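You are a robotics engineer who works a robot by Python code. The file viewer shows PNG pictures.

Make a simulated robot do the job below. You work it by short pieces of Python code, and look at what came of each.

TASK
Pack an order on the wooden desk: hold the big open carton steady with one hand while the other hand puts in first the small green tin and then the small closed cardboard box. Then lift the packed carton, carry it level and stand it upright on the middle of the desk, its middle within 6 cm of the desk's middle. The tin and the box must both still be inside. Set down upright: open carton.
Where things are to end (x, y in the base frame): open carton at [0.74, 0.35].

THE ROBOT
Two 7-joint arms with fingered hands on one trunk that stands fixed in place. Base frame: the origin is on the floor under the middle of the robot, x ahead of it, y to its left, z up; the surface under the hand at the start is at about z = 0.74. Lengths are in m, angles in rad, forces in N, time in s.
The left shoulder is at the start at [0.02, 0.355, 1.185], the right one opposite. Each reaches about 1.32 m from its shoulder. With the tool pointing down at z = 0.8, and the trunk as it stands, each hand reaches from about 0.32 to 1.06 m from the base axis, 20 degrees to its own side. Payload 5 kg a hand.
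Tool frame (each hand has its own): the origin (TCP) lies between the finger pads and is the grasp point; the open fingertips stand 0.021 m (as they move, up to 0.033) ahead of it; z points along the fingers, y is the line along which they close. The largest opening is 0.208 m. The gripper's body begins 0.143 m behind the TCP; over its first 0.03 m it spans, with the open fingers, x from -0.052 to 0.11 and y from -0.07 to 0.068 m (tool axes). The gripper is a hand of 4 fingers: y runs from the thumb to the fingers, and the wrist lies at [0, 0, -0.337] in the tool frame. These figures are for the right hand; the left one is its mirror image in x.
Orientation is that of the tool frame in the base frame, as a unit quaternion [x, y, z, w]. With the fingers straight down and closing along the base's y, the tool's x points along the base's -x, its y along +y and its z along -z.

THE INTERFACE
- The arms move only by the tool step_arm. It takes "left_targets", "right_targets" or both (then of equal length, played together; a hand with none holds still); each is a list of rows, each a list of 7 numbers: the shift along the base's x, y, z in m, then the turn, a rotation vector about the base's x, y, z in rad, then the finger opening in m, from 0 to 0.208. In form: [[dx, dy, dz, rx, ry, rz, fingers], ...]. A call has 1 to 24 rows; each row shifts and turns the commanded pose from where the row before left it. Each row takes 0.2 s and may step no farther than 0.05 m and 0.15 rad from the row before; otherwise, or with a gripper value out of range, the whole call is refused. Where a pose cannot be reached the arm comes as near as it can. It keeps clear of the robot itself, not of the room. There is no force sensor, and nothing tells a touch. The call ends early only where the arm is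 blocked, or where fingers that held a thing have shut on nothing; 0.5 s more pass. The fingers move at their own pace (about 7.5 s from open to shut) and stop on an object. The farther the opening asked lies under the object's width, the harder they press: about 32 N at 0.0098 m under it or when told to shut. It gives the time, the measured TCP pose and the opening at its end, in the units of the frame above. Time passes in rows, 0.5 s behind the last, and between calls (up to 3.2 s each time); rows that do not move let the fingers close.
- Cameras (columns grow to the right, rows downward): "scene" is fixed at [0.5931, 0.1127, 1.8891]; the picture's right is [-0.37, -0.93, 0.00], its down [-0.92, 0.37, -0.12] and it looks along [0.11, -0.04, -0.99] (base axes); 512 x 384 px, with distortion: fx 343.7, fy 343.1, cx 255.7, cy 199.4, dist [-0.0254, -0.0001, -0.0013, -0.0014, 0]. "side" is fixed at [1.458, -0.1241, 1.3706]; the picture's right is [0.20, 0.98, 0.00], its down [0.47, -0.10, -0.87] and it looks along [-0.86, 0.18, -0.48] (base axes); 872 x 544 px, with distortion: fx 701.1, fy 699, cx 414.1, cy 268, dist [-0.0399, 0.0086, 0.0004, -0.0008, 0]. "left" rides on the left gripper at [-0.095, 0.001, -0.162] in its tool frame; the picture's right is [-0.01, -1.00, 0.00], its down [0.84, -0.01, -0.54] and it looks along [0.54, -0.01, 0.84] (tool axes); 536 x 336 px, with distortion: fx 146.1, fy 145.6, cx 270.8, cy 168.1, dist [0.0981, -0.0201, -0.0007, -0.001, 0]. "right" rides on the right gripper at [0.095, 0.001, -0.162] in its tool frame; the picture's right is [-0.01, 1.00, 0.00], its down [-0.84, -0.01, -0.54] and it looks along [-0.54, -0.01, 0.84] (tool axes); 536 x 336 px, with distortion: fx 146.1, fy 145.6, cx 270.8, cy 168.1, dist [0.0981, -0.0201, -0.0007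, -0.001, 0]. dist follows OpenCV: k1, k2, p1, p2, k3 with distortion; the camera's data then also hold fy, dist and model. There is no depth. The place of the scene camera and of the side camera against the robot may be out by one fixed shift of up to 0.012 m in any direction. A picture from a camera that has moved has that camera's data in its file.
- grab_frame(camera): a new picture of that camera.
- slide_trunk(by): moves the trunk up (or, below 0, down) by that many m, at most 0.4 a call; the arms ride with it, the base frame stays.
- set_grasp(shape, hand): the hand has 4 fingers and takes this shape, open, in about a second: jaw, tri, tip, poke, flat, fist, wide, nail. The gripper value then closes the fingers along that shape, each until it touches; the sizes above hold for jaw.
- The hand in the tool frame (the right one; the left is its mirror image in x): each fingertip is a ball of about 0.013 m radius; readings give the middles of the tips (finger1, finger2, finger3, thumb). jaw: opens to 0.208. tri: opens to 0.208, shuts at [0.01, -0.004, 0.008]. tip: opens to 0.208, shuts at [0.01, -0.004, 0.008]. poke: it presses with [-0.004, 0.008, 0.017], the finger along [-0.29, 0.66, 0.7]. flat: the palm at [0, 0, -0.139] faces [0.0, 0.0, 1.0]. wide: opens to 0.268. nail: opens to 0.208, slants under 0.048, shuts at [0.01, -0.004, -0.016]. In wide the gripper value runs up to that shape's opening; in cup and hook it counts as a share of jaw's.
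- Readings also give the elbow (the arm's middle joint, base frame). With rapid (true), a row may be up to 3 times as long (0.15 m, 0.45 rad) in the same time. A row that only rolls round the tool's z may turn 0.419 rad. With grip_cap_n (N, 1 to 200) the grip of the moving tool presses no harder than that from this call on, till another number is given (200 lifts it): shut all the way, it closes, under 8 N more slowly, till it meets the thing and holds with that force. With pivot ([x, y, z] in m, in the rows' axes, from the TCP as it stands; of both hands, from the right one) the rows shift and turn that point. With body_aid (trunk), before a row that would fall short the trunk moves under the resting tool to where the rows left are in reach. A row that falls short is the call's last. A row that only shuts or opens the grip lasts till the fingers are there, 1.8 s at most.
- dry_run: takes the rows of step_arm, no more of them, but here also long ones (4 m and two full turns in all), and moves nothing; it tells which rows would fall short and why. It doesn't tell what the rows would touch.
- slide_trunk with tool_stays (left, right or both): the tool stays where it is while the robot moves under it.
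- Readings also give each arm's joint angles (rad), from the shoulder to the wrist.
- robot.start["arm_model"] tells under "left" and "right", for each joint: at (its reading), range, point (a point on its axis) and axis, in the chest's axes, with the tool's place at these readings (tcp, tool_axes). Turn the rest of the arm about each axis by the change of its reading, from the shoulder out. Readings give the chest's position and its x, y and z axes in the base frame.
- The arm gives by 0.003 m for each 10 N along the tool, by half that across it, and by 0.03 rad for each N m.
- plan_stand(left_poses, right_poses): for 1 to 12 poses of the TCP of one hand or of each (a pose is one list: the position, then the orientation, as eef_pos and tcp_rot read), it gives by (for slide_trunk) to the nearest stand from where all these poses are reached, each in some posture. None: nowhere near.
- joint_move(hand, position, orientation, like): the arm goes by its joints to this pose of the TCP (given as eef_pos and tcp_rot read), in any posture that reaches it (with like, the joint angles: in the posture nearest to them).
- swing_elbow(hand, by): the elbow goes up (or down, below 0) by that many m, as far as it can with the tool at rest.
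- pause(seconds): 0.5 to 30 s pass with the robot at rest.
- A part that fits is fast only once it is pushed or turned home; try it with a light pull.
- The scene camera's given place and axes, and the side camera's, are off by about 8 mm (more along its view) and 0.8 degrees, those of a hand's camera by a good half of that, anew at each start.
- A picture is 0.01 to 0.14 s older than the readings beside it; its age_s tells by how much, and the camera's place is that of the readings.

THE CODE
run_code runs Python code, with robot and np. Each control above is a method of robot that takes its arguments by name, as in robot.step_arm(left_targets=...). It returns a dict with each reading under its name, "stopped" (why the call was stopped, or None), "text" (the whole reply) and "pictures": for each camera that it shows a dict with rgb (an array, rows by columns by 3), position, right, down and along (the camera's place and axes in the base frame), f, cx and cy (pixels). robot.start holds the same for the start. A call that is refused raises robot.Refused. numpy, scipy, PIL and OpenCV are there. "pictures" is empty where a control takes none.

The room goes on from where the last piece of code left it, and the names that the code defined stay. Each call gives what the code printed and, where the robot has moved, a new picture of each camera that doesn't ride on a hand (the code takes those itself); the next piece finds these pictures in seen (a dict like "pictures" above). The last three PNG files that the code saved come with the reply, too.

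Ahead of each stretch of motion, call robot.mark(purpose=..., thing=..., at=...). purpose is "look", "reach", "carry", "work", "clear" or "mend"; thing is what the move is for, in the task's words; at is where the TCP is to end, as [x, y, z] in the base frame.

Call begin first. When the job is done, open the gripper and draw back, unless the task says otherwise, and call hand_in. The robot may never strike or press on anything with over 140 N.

Request:
begin()

```text
The code runs in /workdir/runs/start0.
clock: 0.0
left_eef_pos: [0.5694, 0.3637, 1.14]
left_tcp_rot: [-0.058, 0.998, 0.001, 0.0]
left_gripper_width: 0.2078
left_shape: jaw
left_fingertips: [[-0.0295, 0.1171, 0.0086], [0.0286, 0.1169, 0.0082], [0.0286, -0.1166, 0.0085], [-0.0291, -0.1168, 0.0081]]
left_joint angles: [1.791, 0.895, -1.227, 1.925, -1.237, 1.995, -0.33]
left_elbow: [0.3538, 0.7299, 1.2729]
right_eef_pos: [0.6991, -0.2012, 1.1835]
right_tcp_rot: [-0.057, 0.998, 0.0, 0.0]
right_gripper_width: 0.2079
right_shape: jaw
right_fingertips: [[0.0294, 0.1157, 0.0084], [-0.0287, 0.1158, 0.0091], [-0.0299, -0.1155, 0.0091], [0.0284, -0.117, 0.0078]]
right_joint angles: [2.091, 0.504, -1.66, 1.482, -1.129, 1.772, 2.459]
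right_elbow: [0.4241, -0.57, 1.4133]
trunk travel left (down, up): [-0.562, 0.059]
chest position: [0.0006, -0.0003, 1.1848]
chest axes: [[1.0, 0.0, -0.0011], [0.0, 1.0, 0.0], [0.0011, 0.0, 1.0]]
at 0 s; pictures: scene, side
```

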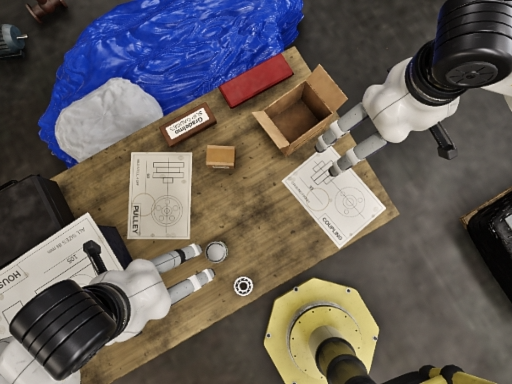

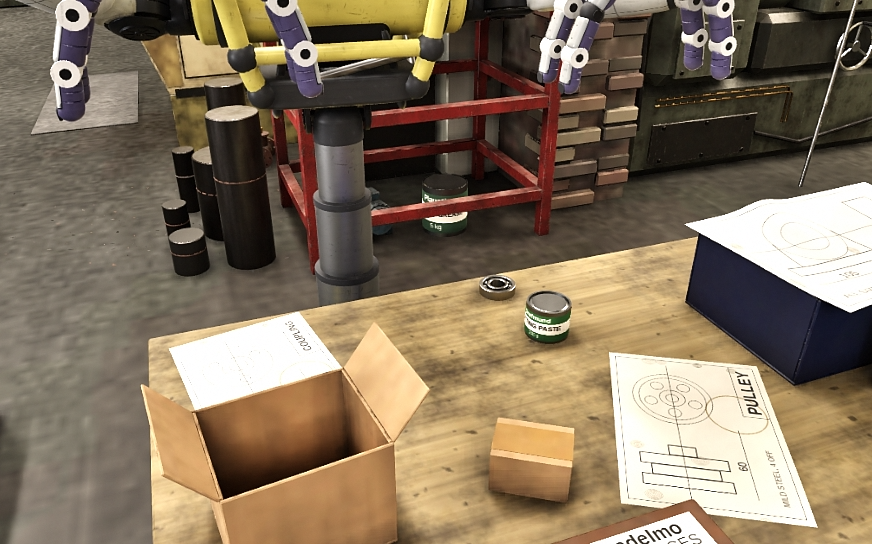

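```python
import numpy as np, cv2
from PIL import Image
print(robot.start.keys())
for k,v in robot.start.items():
    if k not in('pictures',): print(k, v)
P=robot.start['pictures']
for c in P:
    print(c,{k:v for k,v in P[c].items() if k!='rgb'})
def save(name,rgb,box=None,s=1):
    im=Image.fromarray(np.asarray(rgb).astype(np.uint8))
    if box: im=im.crop(box)
    im=im.resize((int(im.width*s),int(im.height*s)),Image.BICUBIC)
    im.save(name)
save('scene0.png',P['scene']['rgb'],None,3)
save('side0.png',P['side']['rgb'],None,2)
```

```text
dict_keys(['stopped', 'text', 'clock', 'left_eef_pos', 'left_tcp_rot', 'left_gripper_width', 'left_shape', 'left_fingertips', 'left_joint angles', 'left_elbow', 'right_eef_pos', 'right_tcp_rot', 'right_gripper_width', 'right_shape', 'right_fingertips', 'right_joint angles', 'right_elbow', 'trunk travel left (down, up)', 'chest position', 'chest axes', 'pictures', 'arm_model'])
stopped None
text clock: 0.0
left_eef_pos: [0.5694, 0.3637, 1.14]
left_tcp_rot: [-0.058, 0.998, 0.001, 0.0]
left_gripper_width: 0.2078
left_shape: jaw
left_fingertips: [[-0.0295, 0.1171, 0.0086], [0.0286, 0.1169, 0.0082], [0.0286, -0.1166, 0.0085], [-0.0291, -0.1168, 0.0081]]
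left_joint angles: [1.791, 0.895, -1.227, 1.925, -1.237, 1.995, -0.33]
left_elbow: [0.3538, 0.7299, 1.2729]
right_eef_pos: [0.6991, -0.2012, 1.1835]
right_tcp_rot: [-0.057, 0.998, 0.0, 0.0]
right_gripper_width: 0.2079
right_shape: jaw
right_fingertips: [[0.0294, 0.1157, 0.0084], [-0.0287, 0.1158, 0.0091], [-0.0299, -0.1155, 0.0091], [0.0284, -0.117, 0.0078]]
right_joint angles: [2.091, 0.504, -1.66, 1.482, -1.129, 1.772, 2.459]
right_elbow: [0.4241, -0.57, 1.4133]
trunk travel left (down, up): [-0.562, 0.059]
chest position: [0.0006, -0.0003, 1.1848]
chest axes: [[1.0, 0.0, -0.0011], [0.0, 1.0, 0.0], [0.0011, 0.0, 1.0]]
clock 0.0
left_eef_pos [0.5694, 0.3637, 1.14]
left_tcp_rot [-0.058, 0.998, 0.001, 0.0]
left_gripper_width 0.2078
left_shape jaw
left_fingertips [[-0.0295, 0.1171, 0.0086], [0.0286, 0.1169, 0.0082], [0.0286, -0.1166, 0.0085], [-0.0291, -0.1168, 0.0081]]
left_joint angles [1.791, 0.895, -1.227, 1.925, -1.237, 1.995, -0.33]
left_elbow [0.3538, 0.7299, 1.2729]
right_eef_pos [0.6991, -0.2012, 1.1835]
right_tcp_rot [-0.057, 0.998, 0.0, 0.0]
right_gripper_width 0.2079
right_shape jaw
right_fingertips [[0.0294, 0.1157, 0.0084], [-0.0287, 0.1158, 0.0091], [-0.0299, -0.1155, 0.0091], [0.0284, -0.117, 0.0078]]
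right_joint angles [2.091, 0.504, -1.66, 1.482, -1.129, 1.772, 2.459]
right_elbow [0.4241, -0.57, 1.4133]
trunk travel left (down, up) [-0.562, 0.059]
chest position [0.0006, -0.0003, 1.1848]
chest axes [[1.0, 0.0, -0.0011], [0.0, 1.0, 0.0], [0.0011, 0.0, 1.0]]
arm_model {'left': {'at': [1.79141, 0.89518, -1.22627, 1.9251, -1.23779, 1.99491, -0.32934], 'range': [[-1.15192, 2.96706], [-0.40143, 2.56563], [-2.56563, 2.56563], [0.03491, 2.51327], [-2.86234, 2.86234], [-2.00713, 2.00713], [-3.00197, 3.00197]], 'point': [[0.02, 0.2686, 0.0], [0.02, 0.3553, 0.0], [0.1133, 0.4746, 0.0209], [0.3549, 0.7311, 0.088], [0.4434, 0.6268, 0.1611], [0.5684, 0.3636, 0.293], [0.5685, 0.3636, 0.238]], 'axis': [[0.0, -1.0, 0.0], [-0.2188, 0.0, 0.9758], [-0.6103, -0.7803, -0.1368], [0.4631, -0.2113, -0.8607], [-0.391, 0.8228, -0.4124], [0.903, 0.4296, 0.0008], [-0.0011, 0.0006, 1.0]], 'slides': [False, False, False, False, False, False, False], 'tcp': [0.5688, 0.3635, -0.0441], 'tool_axes': [[-0.9934, -0.1145, -0.001], [-0.1145, 0.9934, -0.0007], [0.0011, -0.0006, -1.0]]}, 'right': {'at': [2.09108, 0.50423, -1.66051, 1.48231, -1.12923, 1.77081, 2.45987], 'range': [[-1.15192, 2.96706], [-0.40143, 2.56563], [-2.56563, 2.56563], [0.03491, 2.51327], [-2.86234, 2.86234], [-2.00713, 2.00713], [-3.00197, 3.00197]], 'point': [[0.02, -0.2686, 0.0], [0.02, -0.3553, 0.0], [0.1362, -0.4292, 0.0665], [0.4244, -0.5691, 0.2278], [0.5304, -0.4656, 0.2734], [0.6991, -0.2014, 0.3371], [0.6991, -0.2014, 0.2821]], 'axis': [[0.0, -1.0, 0.0], [0.4971, 0.0, -0.8677], [0.7597, -0.4832, 0.4352], [-0.4575, 0.0784, 0.8857], [0.5274, 0.8259, 0.1994], [-0.8427, 0.5383, -0.0005], [0.0008, 0.0003, -1.0]], 'slides': [False, False, False, False, False, False, False], 'tcp': [0.6994, -0.2013, 0.0], 'tool_axes': [[-0.9936, -0.113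, -0.0008], [-0.113, 0.9936, 0.0002], [0.0008, 0.0003, -1.0]]}}
scene {'position': array([0.5931, 0.1127, 1.8891]), 'right': array([-0.3692, -0.9294,  0.    ]), 'down': array([-0.923 ,  0.3667, -0.1166]), 'along': array([ 0.1083, -0.043 , -0.9932]), 'f': 343.7, 'cx': 255.7, 'cy': 199.4, 'fy': 343.1, 'dist': array([-0.0254, -0.0001, -0.0013, -0.0014,  0.    ]), 'model': 'radial', 'age_s': 0.047}
right {'position': array([ 0.6054, -0.2101,  1.3454]), 'right': array([-0.0988,  0.9951,  0.0026]), 'down': array([0.8385, 0.0817, 0.5387]), 'along': array([ 0.5359,  0.0554, -0.8425]), 'f': 146.1, 'cx': 270.8, 'cy': 168.1, 'fy': 145.6, 'dist': array([ 0.0981, -0.0201, -0.0007, -0.001 ,  0.    ]), 'model': 'radial', 'age_s': 0.055}
left {'position': array([0.6613, 0.3748, 1.3031]), 'right': array([ 0.1291, -0.9917,  0.0013]), 'down': array([-0.835 , -0.1079,  0.5395]), 'along': array([-0.5348, -0.0708, -0.842 ]), 'f': 146.1, 'cx': 270.8, 'cy': 168.1, 'fy': 145.6, 'dist': array([ 0.0981, -0.0201, -0.0007, -0.001 ,  0.    ]), 'model': 'radial', 'age_s': 0.05}
side {'position': array([ 1.458 , -0.1241,  1.3706]), 'right': array([0.2013, 0.9795, 0.    ]), 'down': array([ 0.4745, -0.0975, -0.8748]), 'along': array([-0.8569,  0.1761, -0.4844]), 'f': 701.1, 'cx': 414.1, 'cy': 268.0, 'fy': 699.0, 'dist': array([-0.0399,  0.0086,  0.0004, -0.0008,  0.    ]), 'model': 'radial', 'age_s': 0.021}
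at 0 s; pictures: scene0.png, side0.png
```

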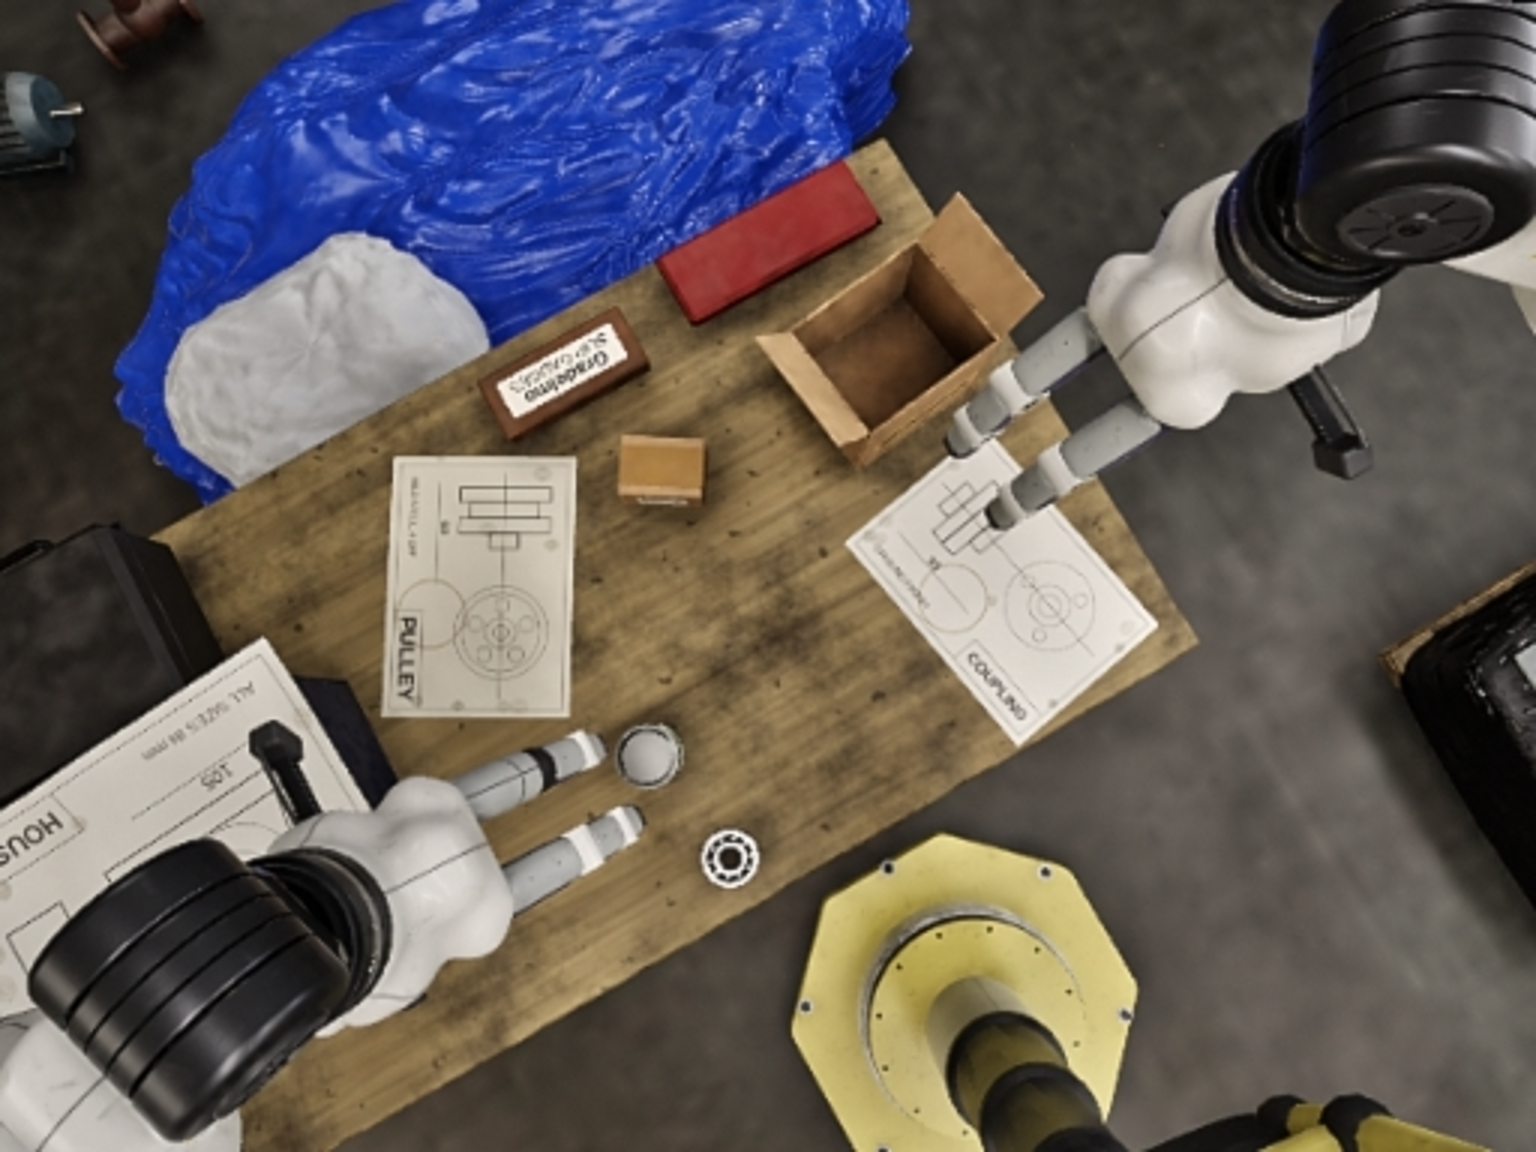

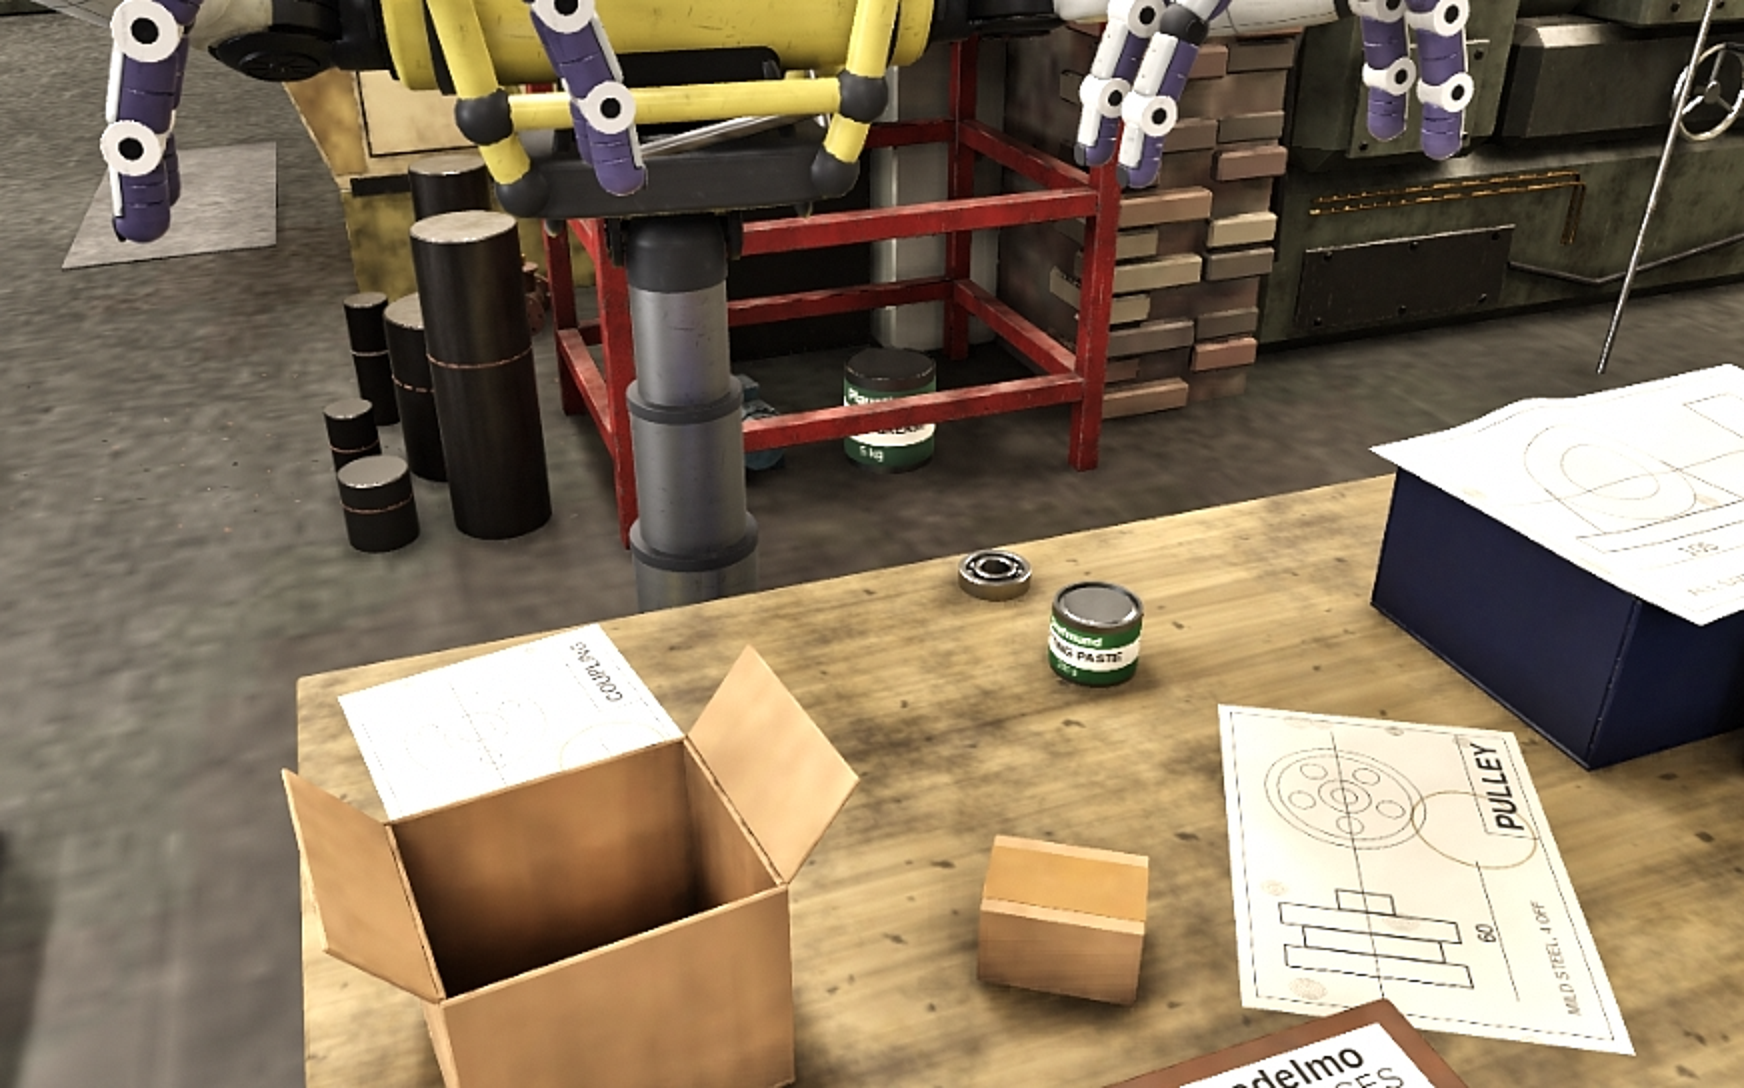

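```python
save('left0.png',P['left']['rgb'],None,3)
save('right0.png',P['right']['rgb'],None,3)
save('sc_c.png',P['scene']['rgb'],(190,50,360,190),8)
```

```text
at 0 s; pictures: left0.png, right0.png, sc_c.png
```

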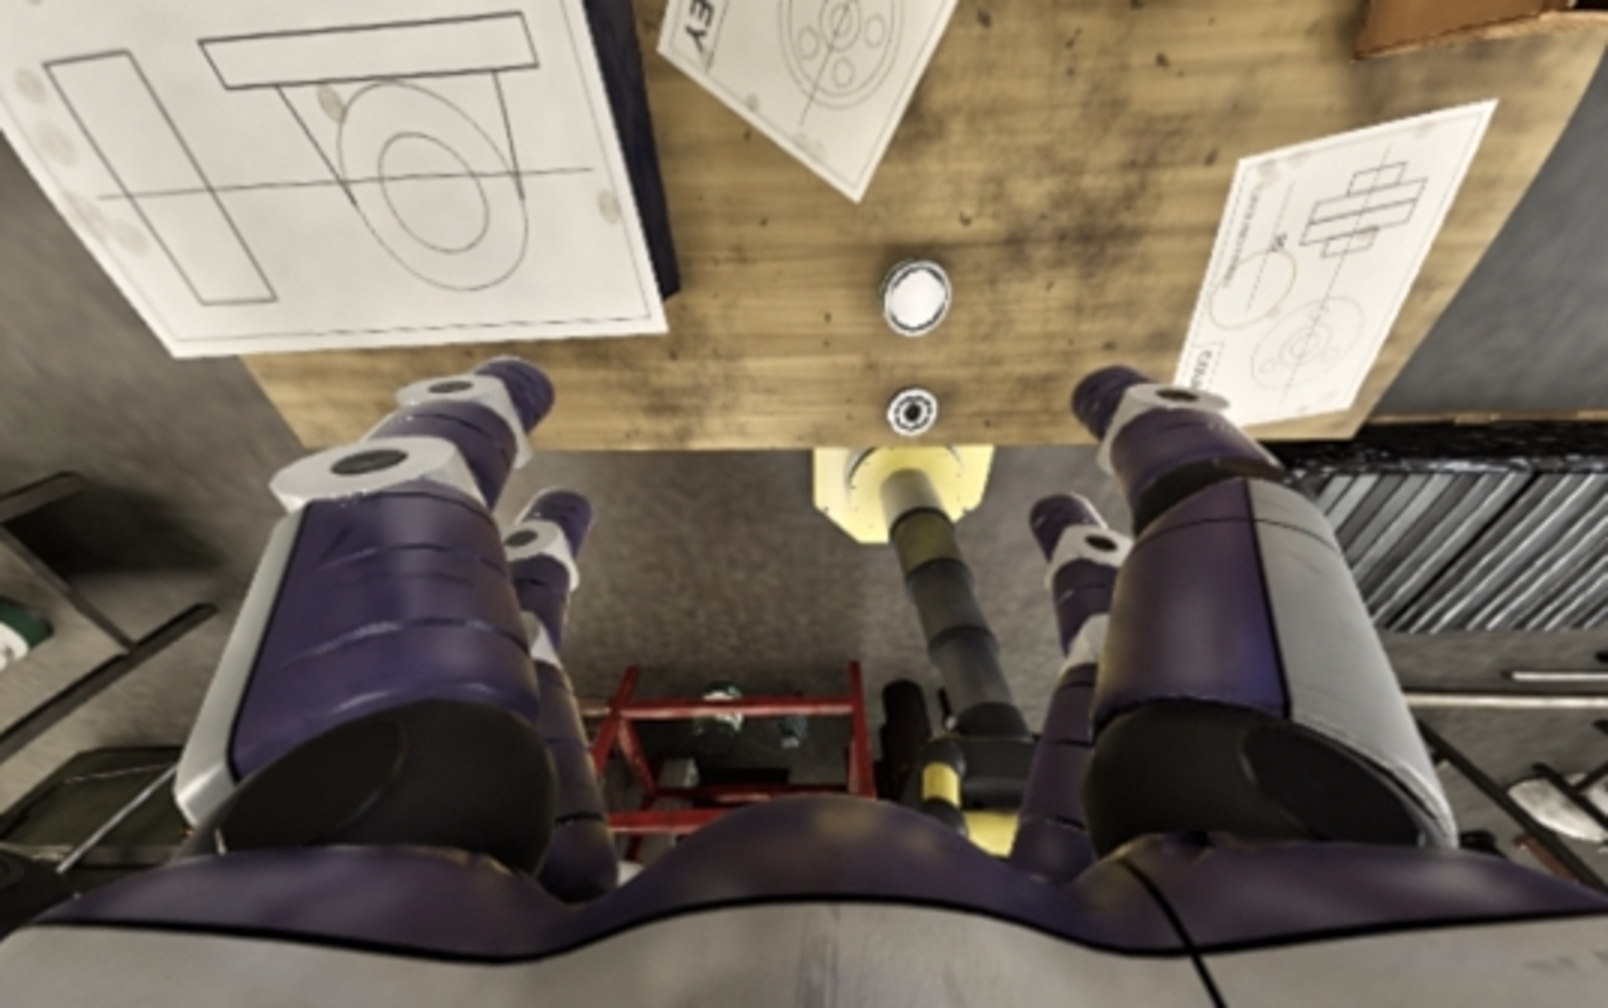

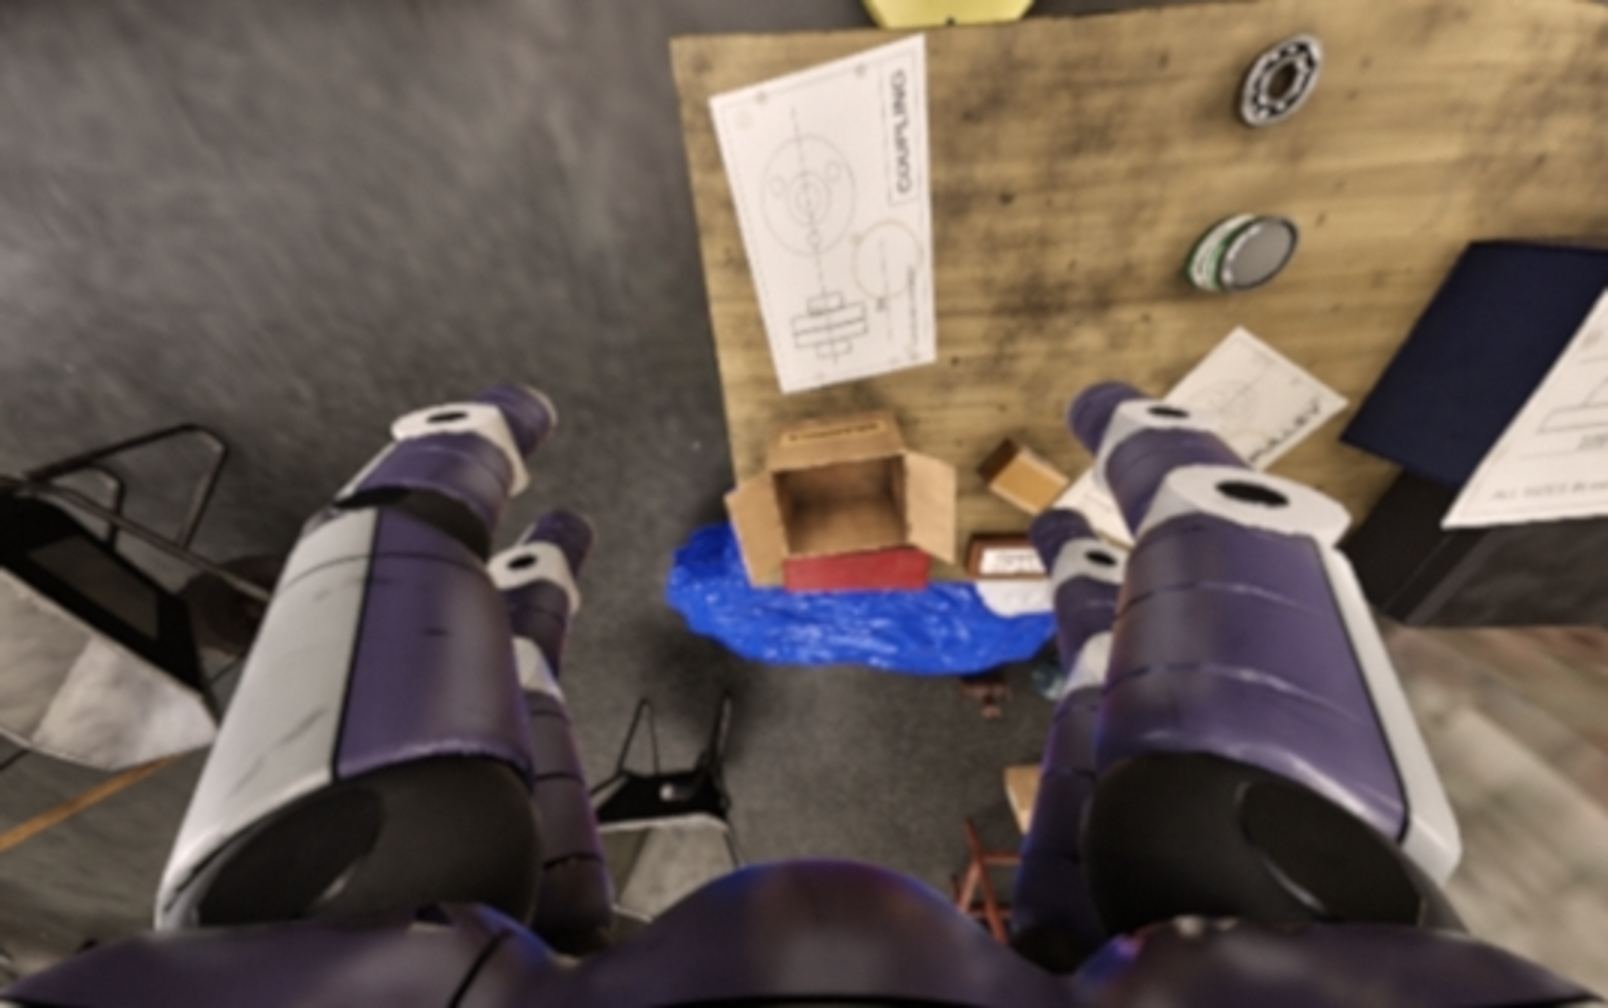

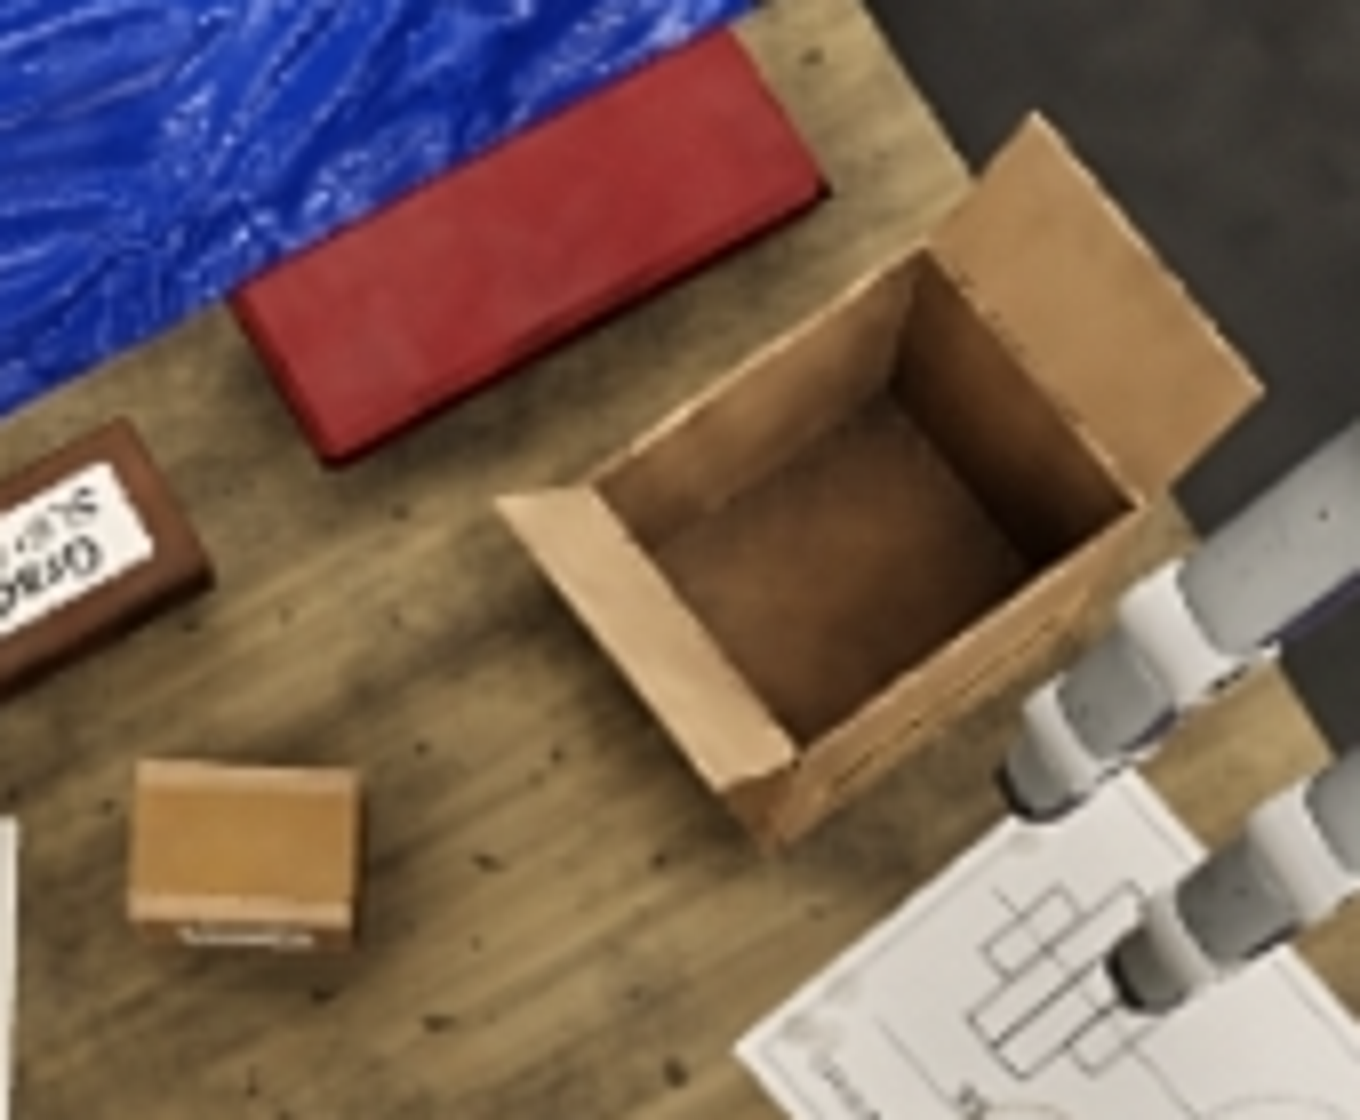

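```python
from scipy.spatial.transform import Rotation as Rot
np.set_printoptions(precision=4,suppress=True,linewidth=160)
def K(c): return np.array([[c['f'],0,c['cx']],[0,c['fy'],c['cy']],[0,0,1.]])
def Rm(c): return np.array([c['right'],c['down'],c['along']])
def ray(c,uv):
    p=cv2.undistortPointsIter(np.array([[uv]],float),K(c),np.array(c['dist'],float),None,None,(3,100,1e-9))[0,0]
    d=Rm(c).T@np.array([p[0],p[1],1]); return np.array(c['position']),d/np.linalg.norm(d)
def proj(c,X):
    X=np.atleast_2d(np.array(X,float)); Y=(X-c['position'])@Rm(c).T
    return cv2.projectPoints(Y,np.zeros(3),np.zeros(3),K(c),np.array(c['dist'],float))[0][:,0]
def onz(c,uv,z):
    o,d=ray(c,uv); return o+d*(z-o[2])/d[2]
def tri(*obs):
    A=np.zeros((3,3));b=np.zeros(3);rs=[ray(c,uv) for c,uv in obs]
    for o,d in rs:
        M=np.eye(3)-np.outer(d,d);A+=M;b+=M@o
    X=np.linalg.solve(A,b)
    return X,np.array([np.linalg.norm(np.cross(X-o,d)) for o,d in rs])
def z(u,v,s,o=(0,0)): return (o[0]+u/s-0.5,o[1]+v/s-0.5)
sc,sd,rc,lc=P['scene'],P['side'],P['right'],P['left']
pts={'FR':((922,245),(441,1001),(787,559)),'NR':((1143,505),(388,824),(772,471)),'NL':((797,757),(686,738),(904,452)),'FL':((590,482),(786,884),(910,544)),
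'flapLF':((497,499),(859,779),(953,565)),'flapLN':((718,793),(750,646),(955,464)),'flapRF':((1037,112),(325,951),(752,586)),'flapRN':((1265,388),(284,769),(725,496)),
'box FL':((138,760),(1145,922),None),'box FR':((358,768),(981,899),None),'box NR':((351,925),(996,836),None),'box NL':((130,917),(1149,857),None)}
for k,(a,b,c) in pts.items():
    print(k,*tri((sc,z(*a,8,(190,50))),(sd,z(*b,2))), *(tri((sc,z(*a,8,(190,50))),(sd,z(*b,2)),(rc,z(*c,3))) if c else ()))
for k,a,b in [('pul1',(393,457),(1634,1053)),('pul2',(577,457),(1243,1006)),('pul3',(569,716),(1218,705)),('pul4',(382,716),(1514,732)),('desk',(1198,641),(298,679)),('cou1',(1018,745),(598,624)),('cou2',(1159,625),(338,696)),('tin',(649,756),(1098,604))]:
    print(k,*tri((sc,z(*a,3)),(sd,z(*b,2))))
save('sd_c.png',sd['rgb'],(460,260,620,520),5)
save('sc_t.png',sc['rgb'],(180,220,270,310),10)
save('rc_c.png',rc['rgb'],(230,120,370,210),10)
```

```text
FR [ 0.9892 -0.2055  0.8885] [0.0011 0.0011] [ 0.988  -0.2064  0.8862] [0.0021 0.0018 0.002 ]
NR [ 0.8621 -0.2393  0.8906] [0.0042 0.0042] [ 0.8584 -0.238   0.887 ] [0.0077 0.0022 0.0061]
NL [ 0.8203 -0.0799  0.891 ] [0.0047 0.0047] [ 0.8175 -0.0814  0.887 ] [0.0048 0.0063 0.0042]
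FL [ 0.948  -0.0467  0.8919] [0.0058 0.0058] [ 0.9463 -0.0474  0.8885] [0.0057 0.0068 0.003 ]
flapLF [ 0.9367 -0.0067  0.9413] [0.0043 0.0043] [ 0.9352 -0.0073  0.9384] [0.0042 0.0054 0.0029]
flapLN [ 0.8076 -0.0398  0.9393] [0.0043 0.0043] [ 0.8045 -0.0404  0.9356] [0.005  0.0053 0.0039]
flapRF [ 1.0009 -0.2469  0.9394] [0.0026 0.0026] [ 0.9983 -0.2482  0.9349] [0.005  0.0029 0.0039]
flapRN [ 0.8724 -0.2802  0.9411] [0.0038 0.0038] [ 0.8683 -0.2814  0.9363] [0.0069 0.0035 0.0051]
box FL [0.9361 0.1529 0.8146] [0.0069 0.0069]
box FR [0.8997 0.0713 0.814 ] [0.0059 0.0059]
box NR [0.8427 0.0978 0.8067] [0.0066 0.0066]
box NL [0.8793 0.1795 0.8068] [0.0074 0.0074]
pul1 [1.0302 0.4062 0.7534] [0.0093 0.0093]
pul2 [0.9515 0.2121 0.7522] [0.0083 0.0083]
pul3 [0.6815 0.3222 0.7556] [0.009 0.009]
pul4 [0.7591 0.5152 0.7564] [0.0116 0.0116]
desk [ 0.498  -0.3552  0.7515] [0.0075 0.0075]
cou1 [ 0.4685 -0.1225  0.7536] [0.0083 0.0083]
cou2 [ 0.5307 -0.3215  0.7532] [0.0073 0.0073]
tin [0.6078 0.2502 0.809 ] [0.0092 0.0092]
at 0 s; pictures: sd_c.png, sc_t.png, rc_c.png
```

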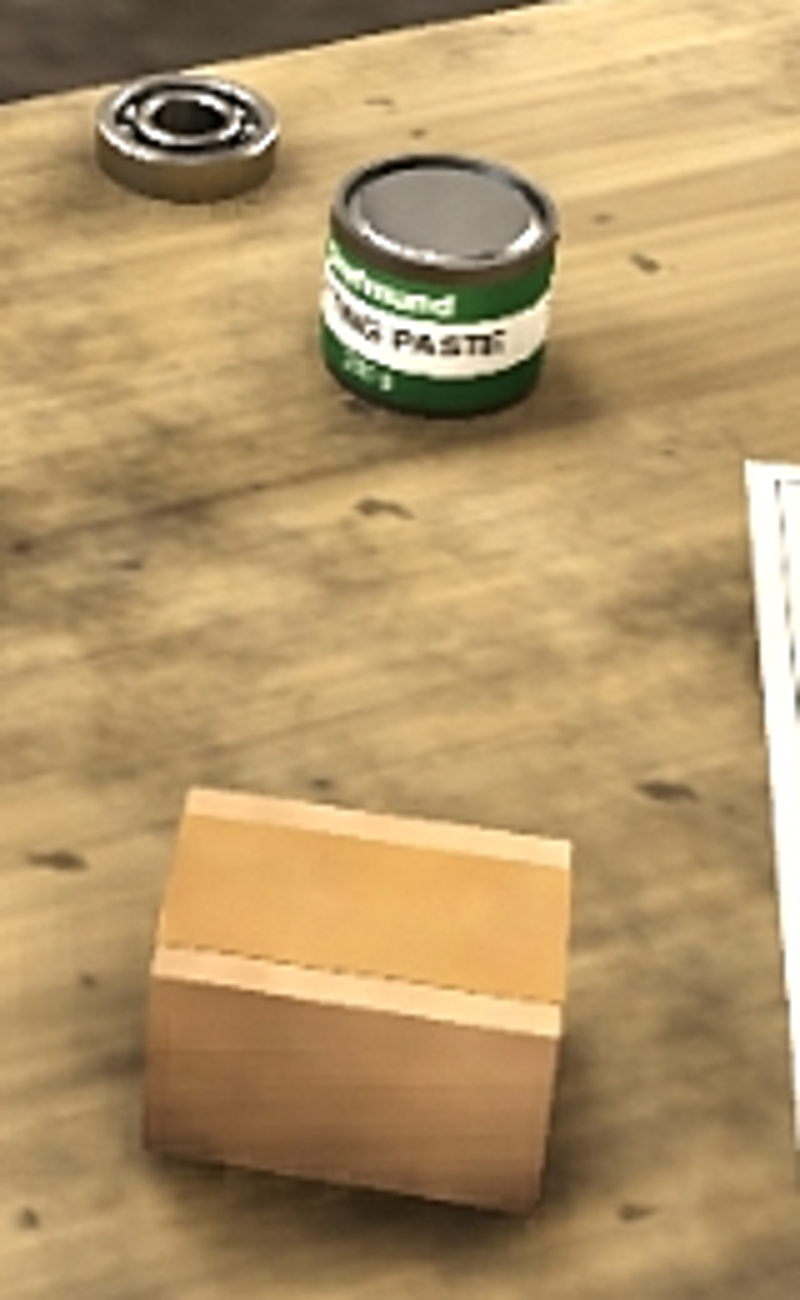

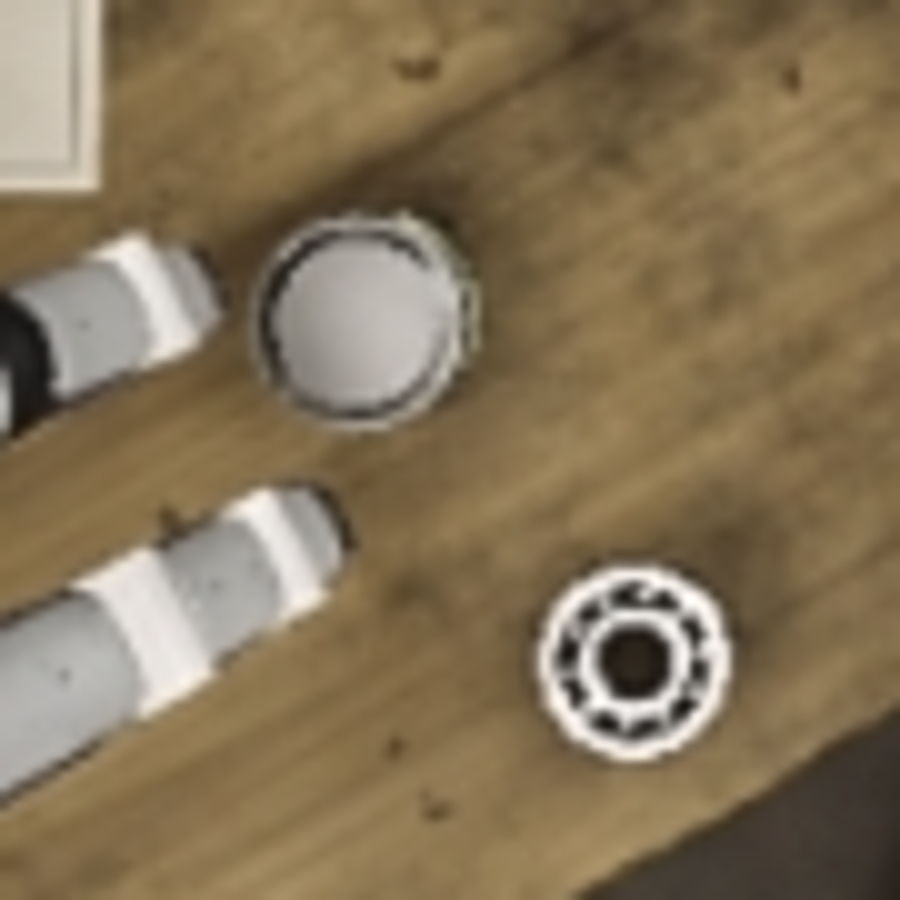

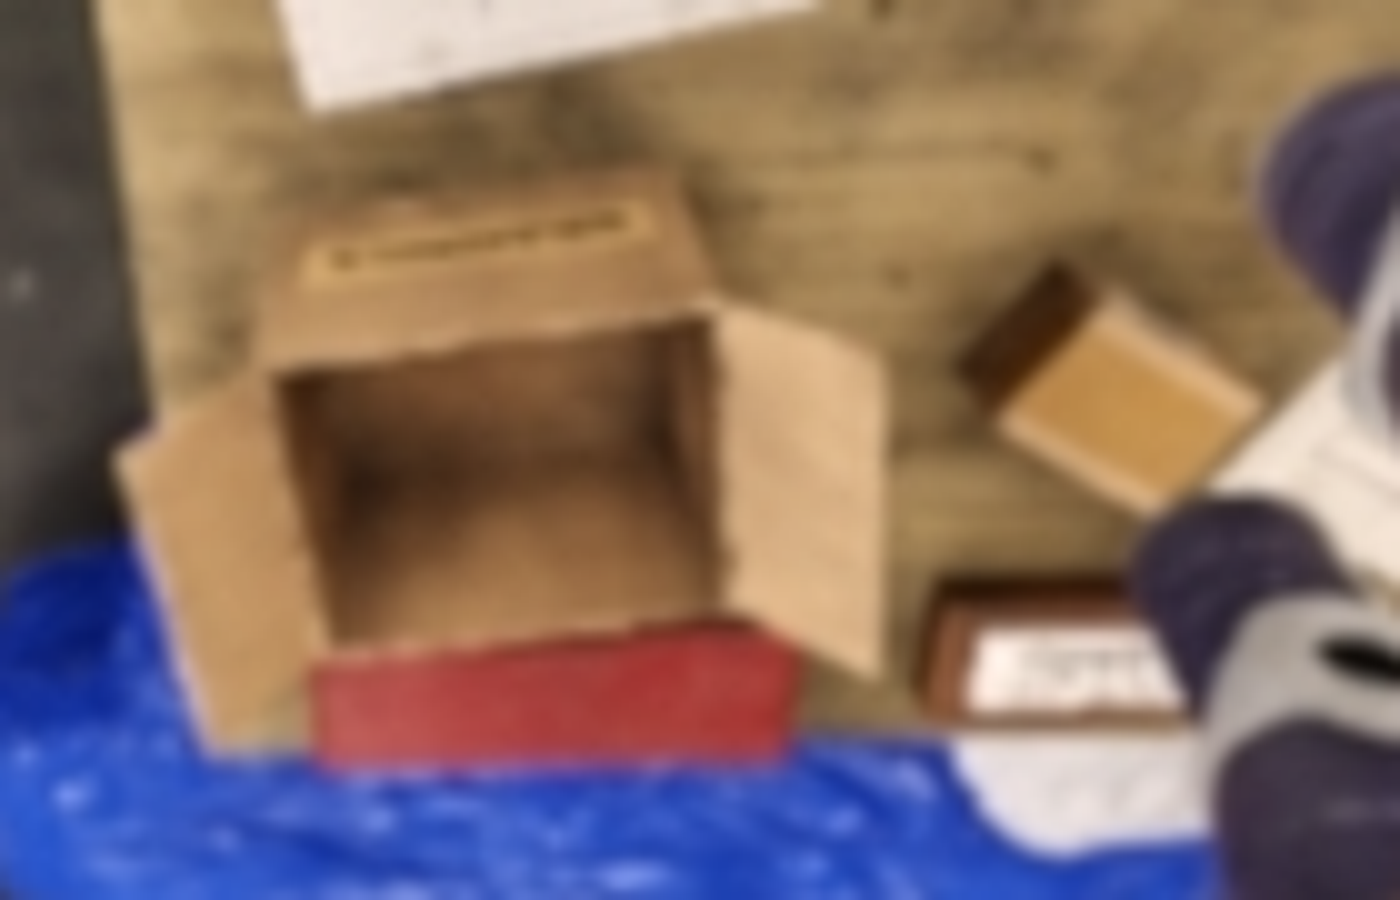

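```python
from PIL import ImageDraw
S=robot.start
def tips(S,h):
    R=Rot.from_quat(S[h+'_tcp_rot']); return np.array(S[h+'_eef_pos'])+R.apply(np.array(S[h+'_fingertips']))
def overlay(name,c,pts=(),lines=(),box=None,s=1,rad=None):
    im=Image.fromarray(np.asarray(c['rgb']).astype(np.uint8))
    if box is None: box=(0,0,im.width,im.height)
    im=im.crop(box); im=im.resize((int(im.width*s),int(im.height*s)),Image.BICUBIC)
    d=ImageDraw.Draw(im)
    f=lambda X:(proj(c,X)+0.5-np.array(box[:2]))*s
    for X in pts:
        dep=(np.array(X)-c['position'])@c['along']
        if dep<=0: continue
        u,v=f(X)[0]; r=3 if rad is None else rad*c['f']/dep*s
        d.ellipse((u-r,v-r,u+r,v+r),outline=(0,255,0)); d.point((u,v),fill=(0,255,0))
    for L in lines:
        L=np.array(L); LL=np.concatenate([np.linspace(L[i],L[i+1],8) for i in range(len(L)-1)])
        d.line([tuple(p) for p in f(LL)],fill=(0,255,255))
    im.save(name)
T=np.vstack([tips(S,'left'),tips(S,'right')]);print(T)
overlay('a.png',sd,T,box=(30,0,340,140),s=5,rad=0.013)
overlay('b.png',sd,T,box=(510,0,760,120),s=6,rad=0.013)
overlay('c.png',sc,T,box=(150,110,390,310),s=6,rad=0.013)
```

```text
[[ 0.5851  0.4834  1.1316]
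 [ 0.5274  0.4765  1.132 ]
 [ 0.5545  0.2446  1.1313]
 [ 0.6118  0.2511  1.1317]
 [ 0.6567 -0.0896  1.1751]
 [ 0.7144 -0.0829  1.1744]
 [ 0.742  -0.3125  1.1744]
 [ 0.6842 -0.3207  1.1757]]
at 0 s; pictures: a.png, b.png, c.png
```

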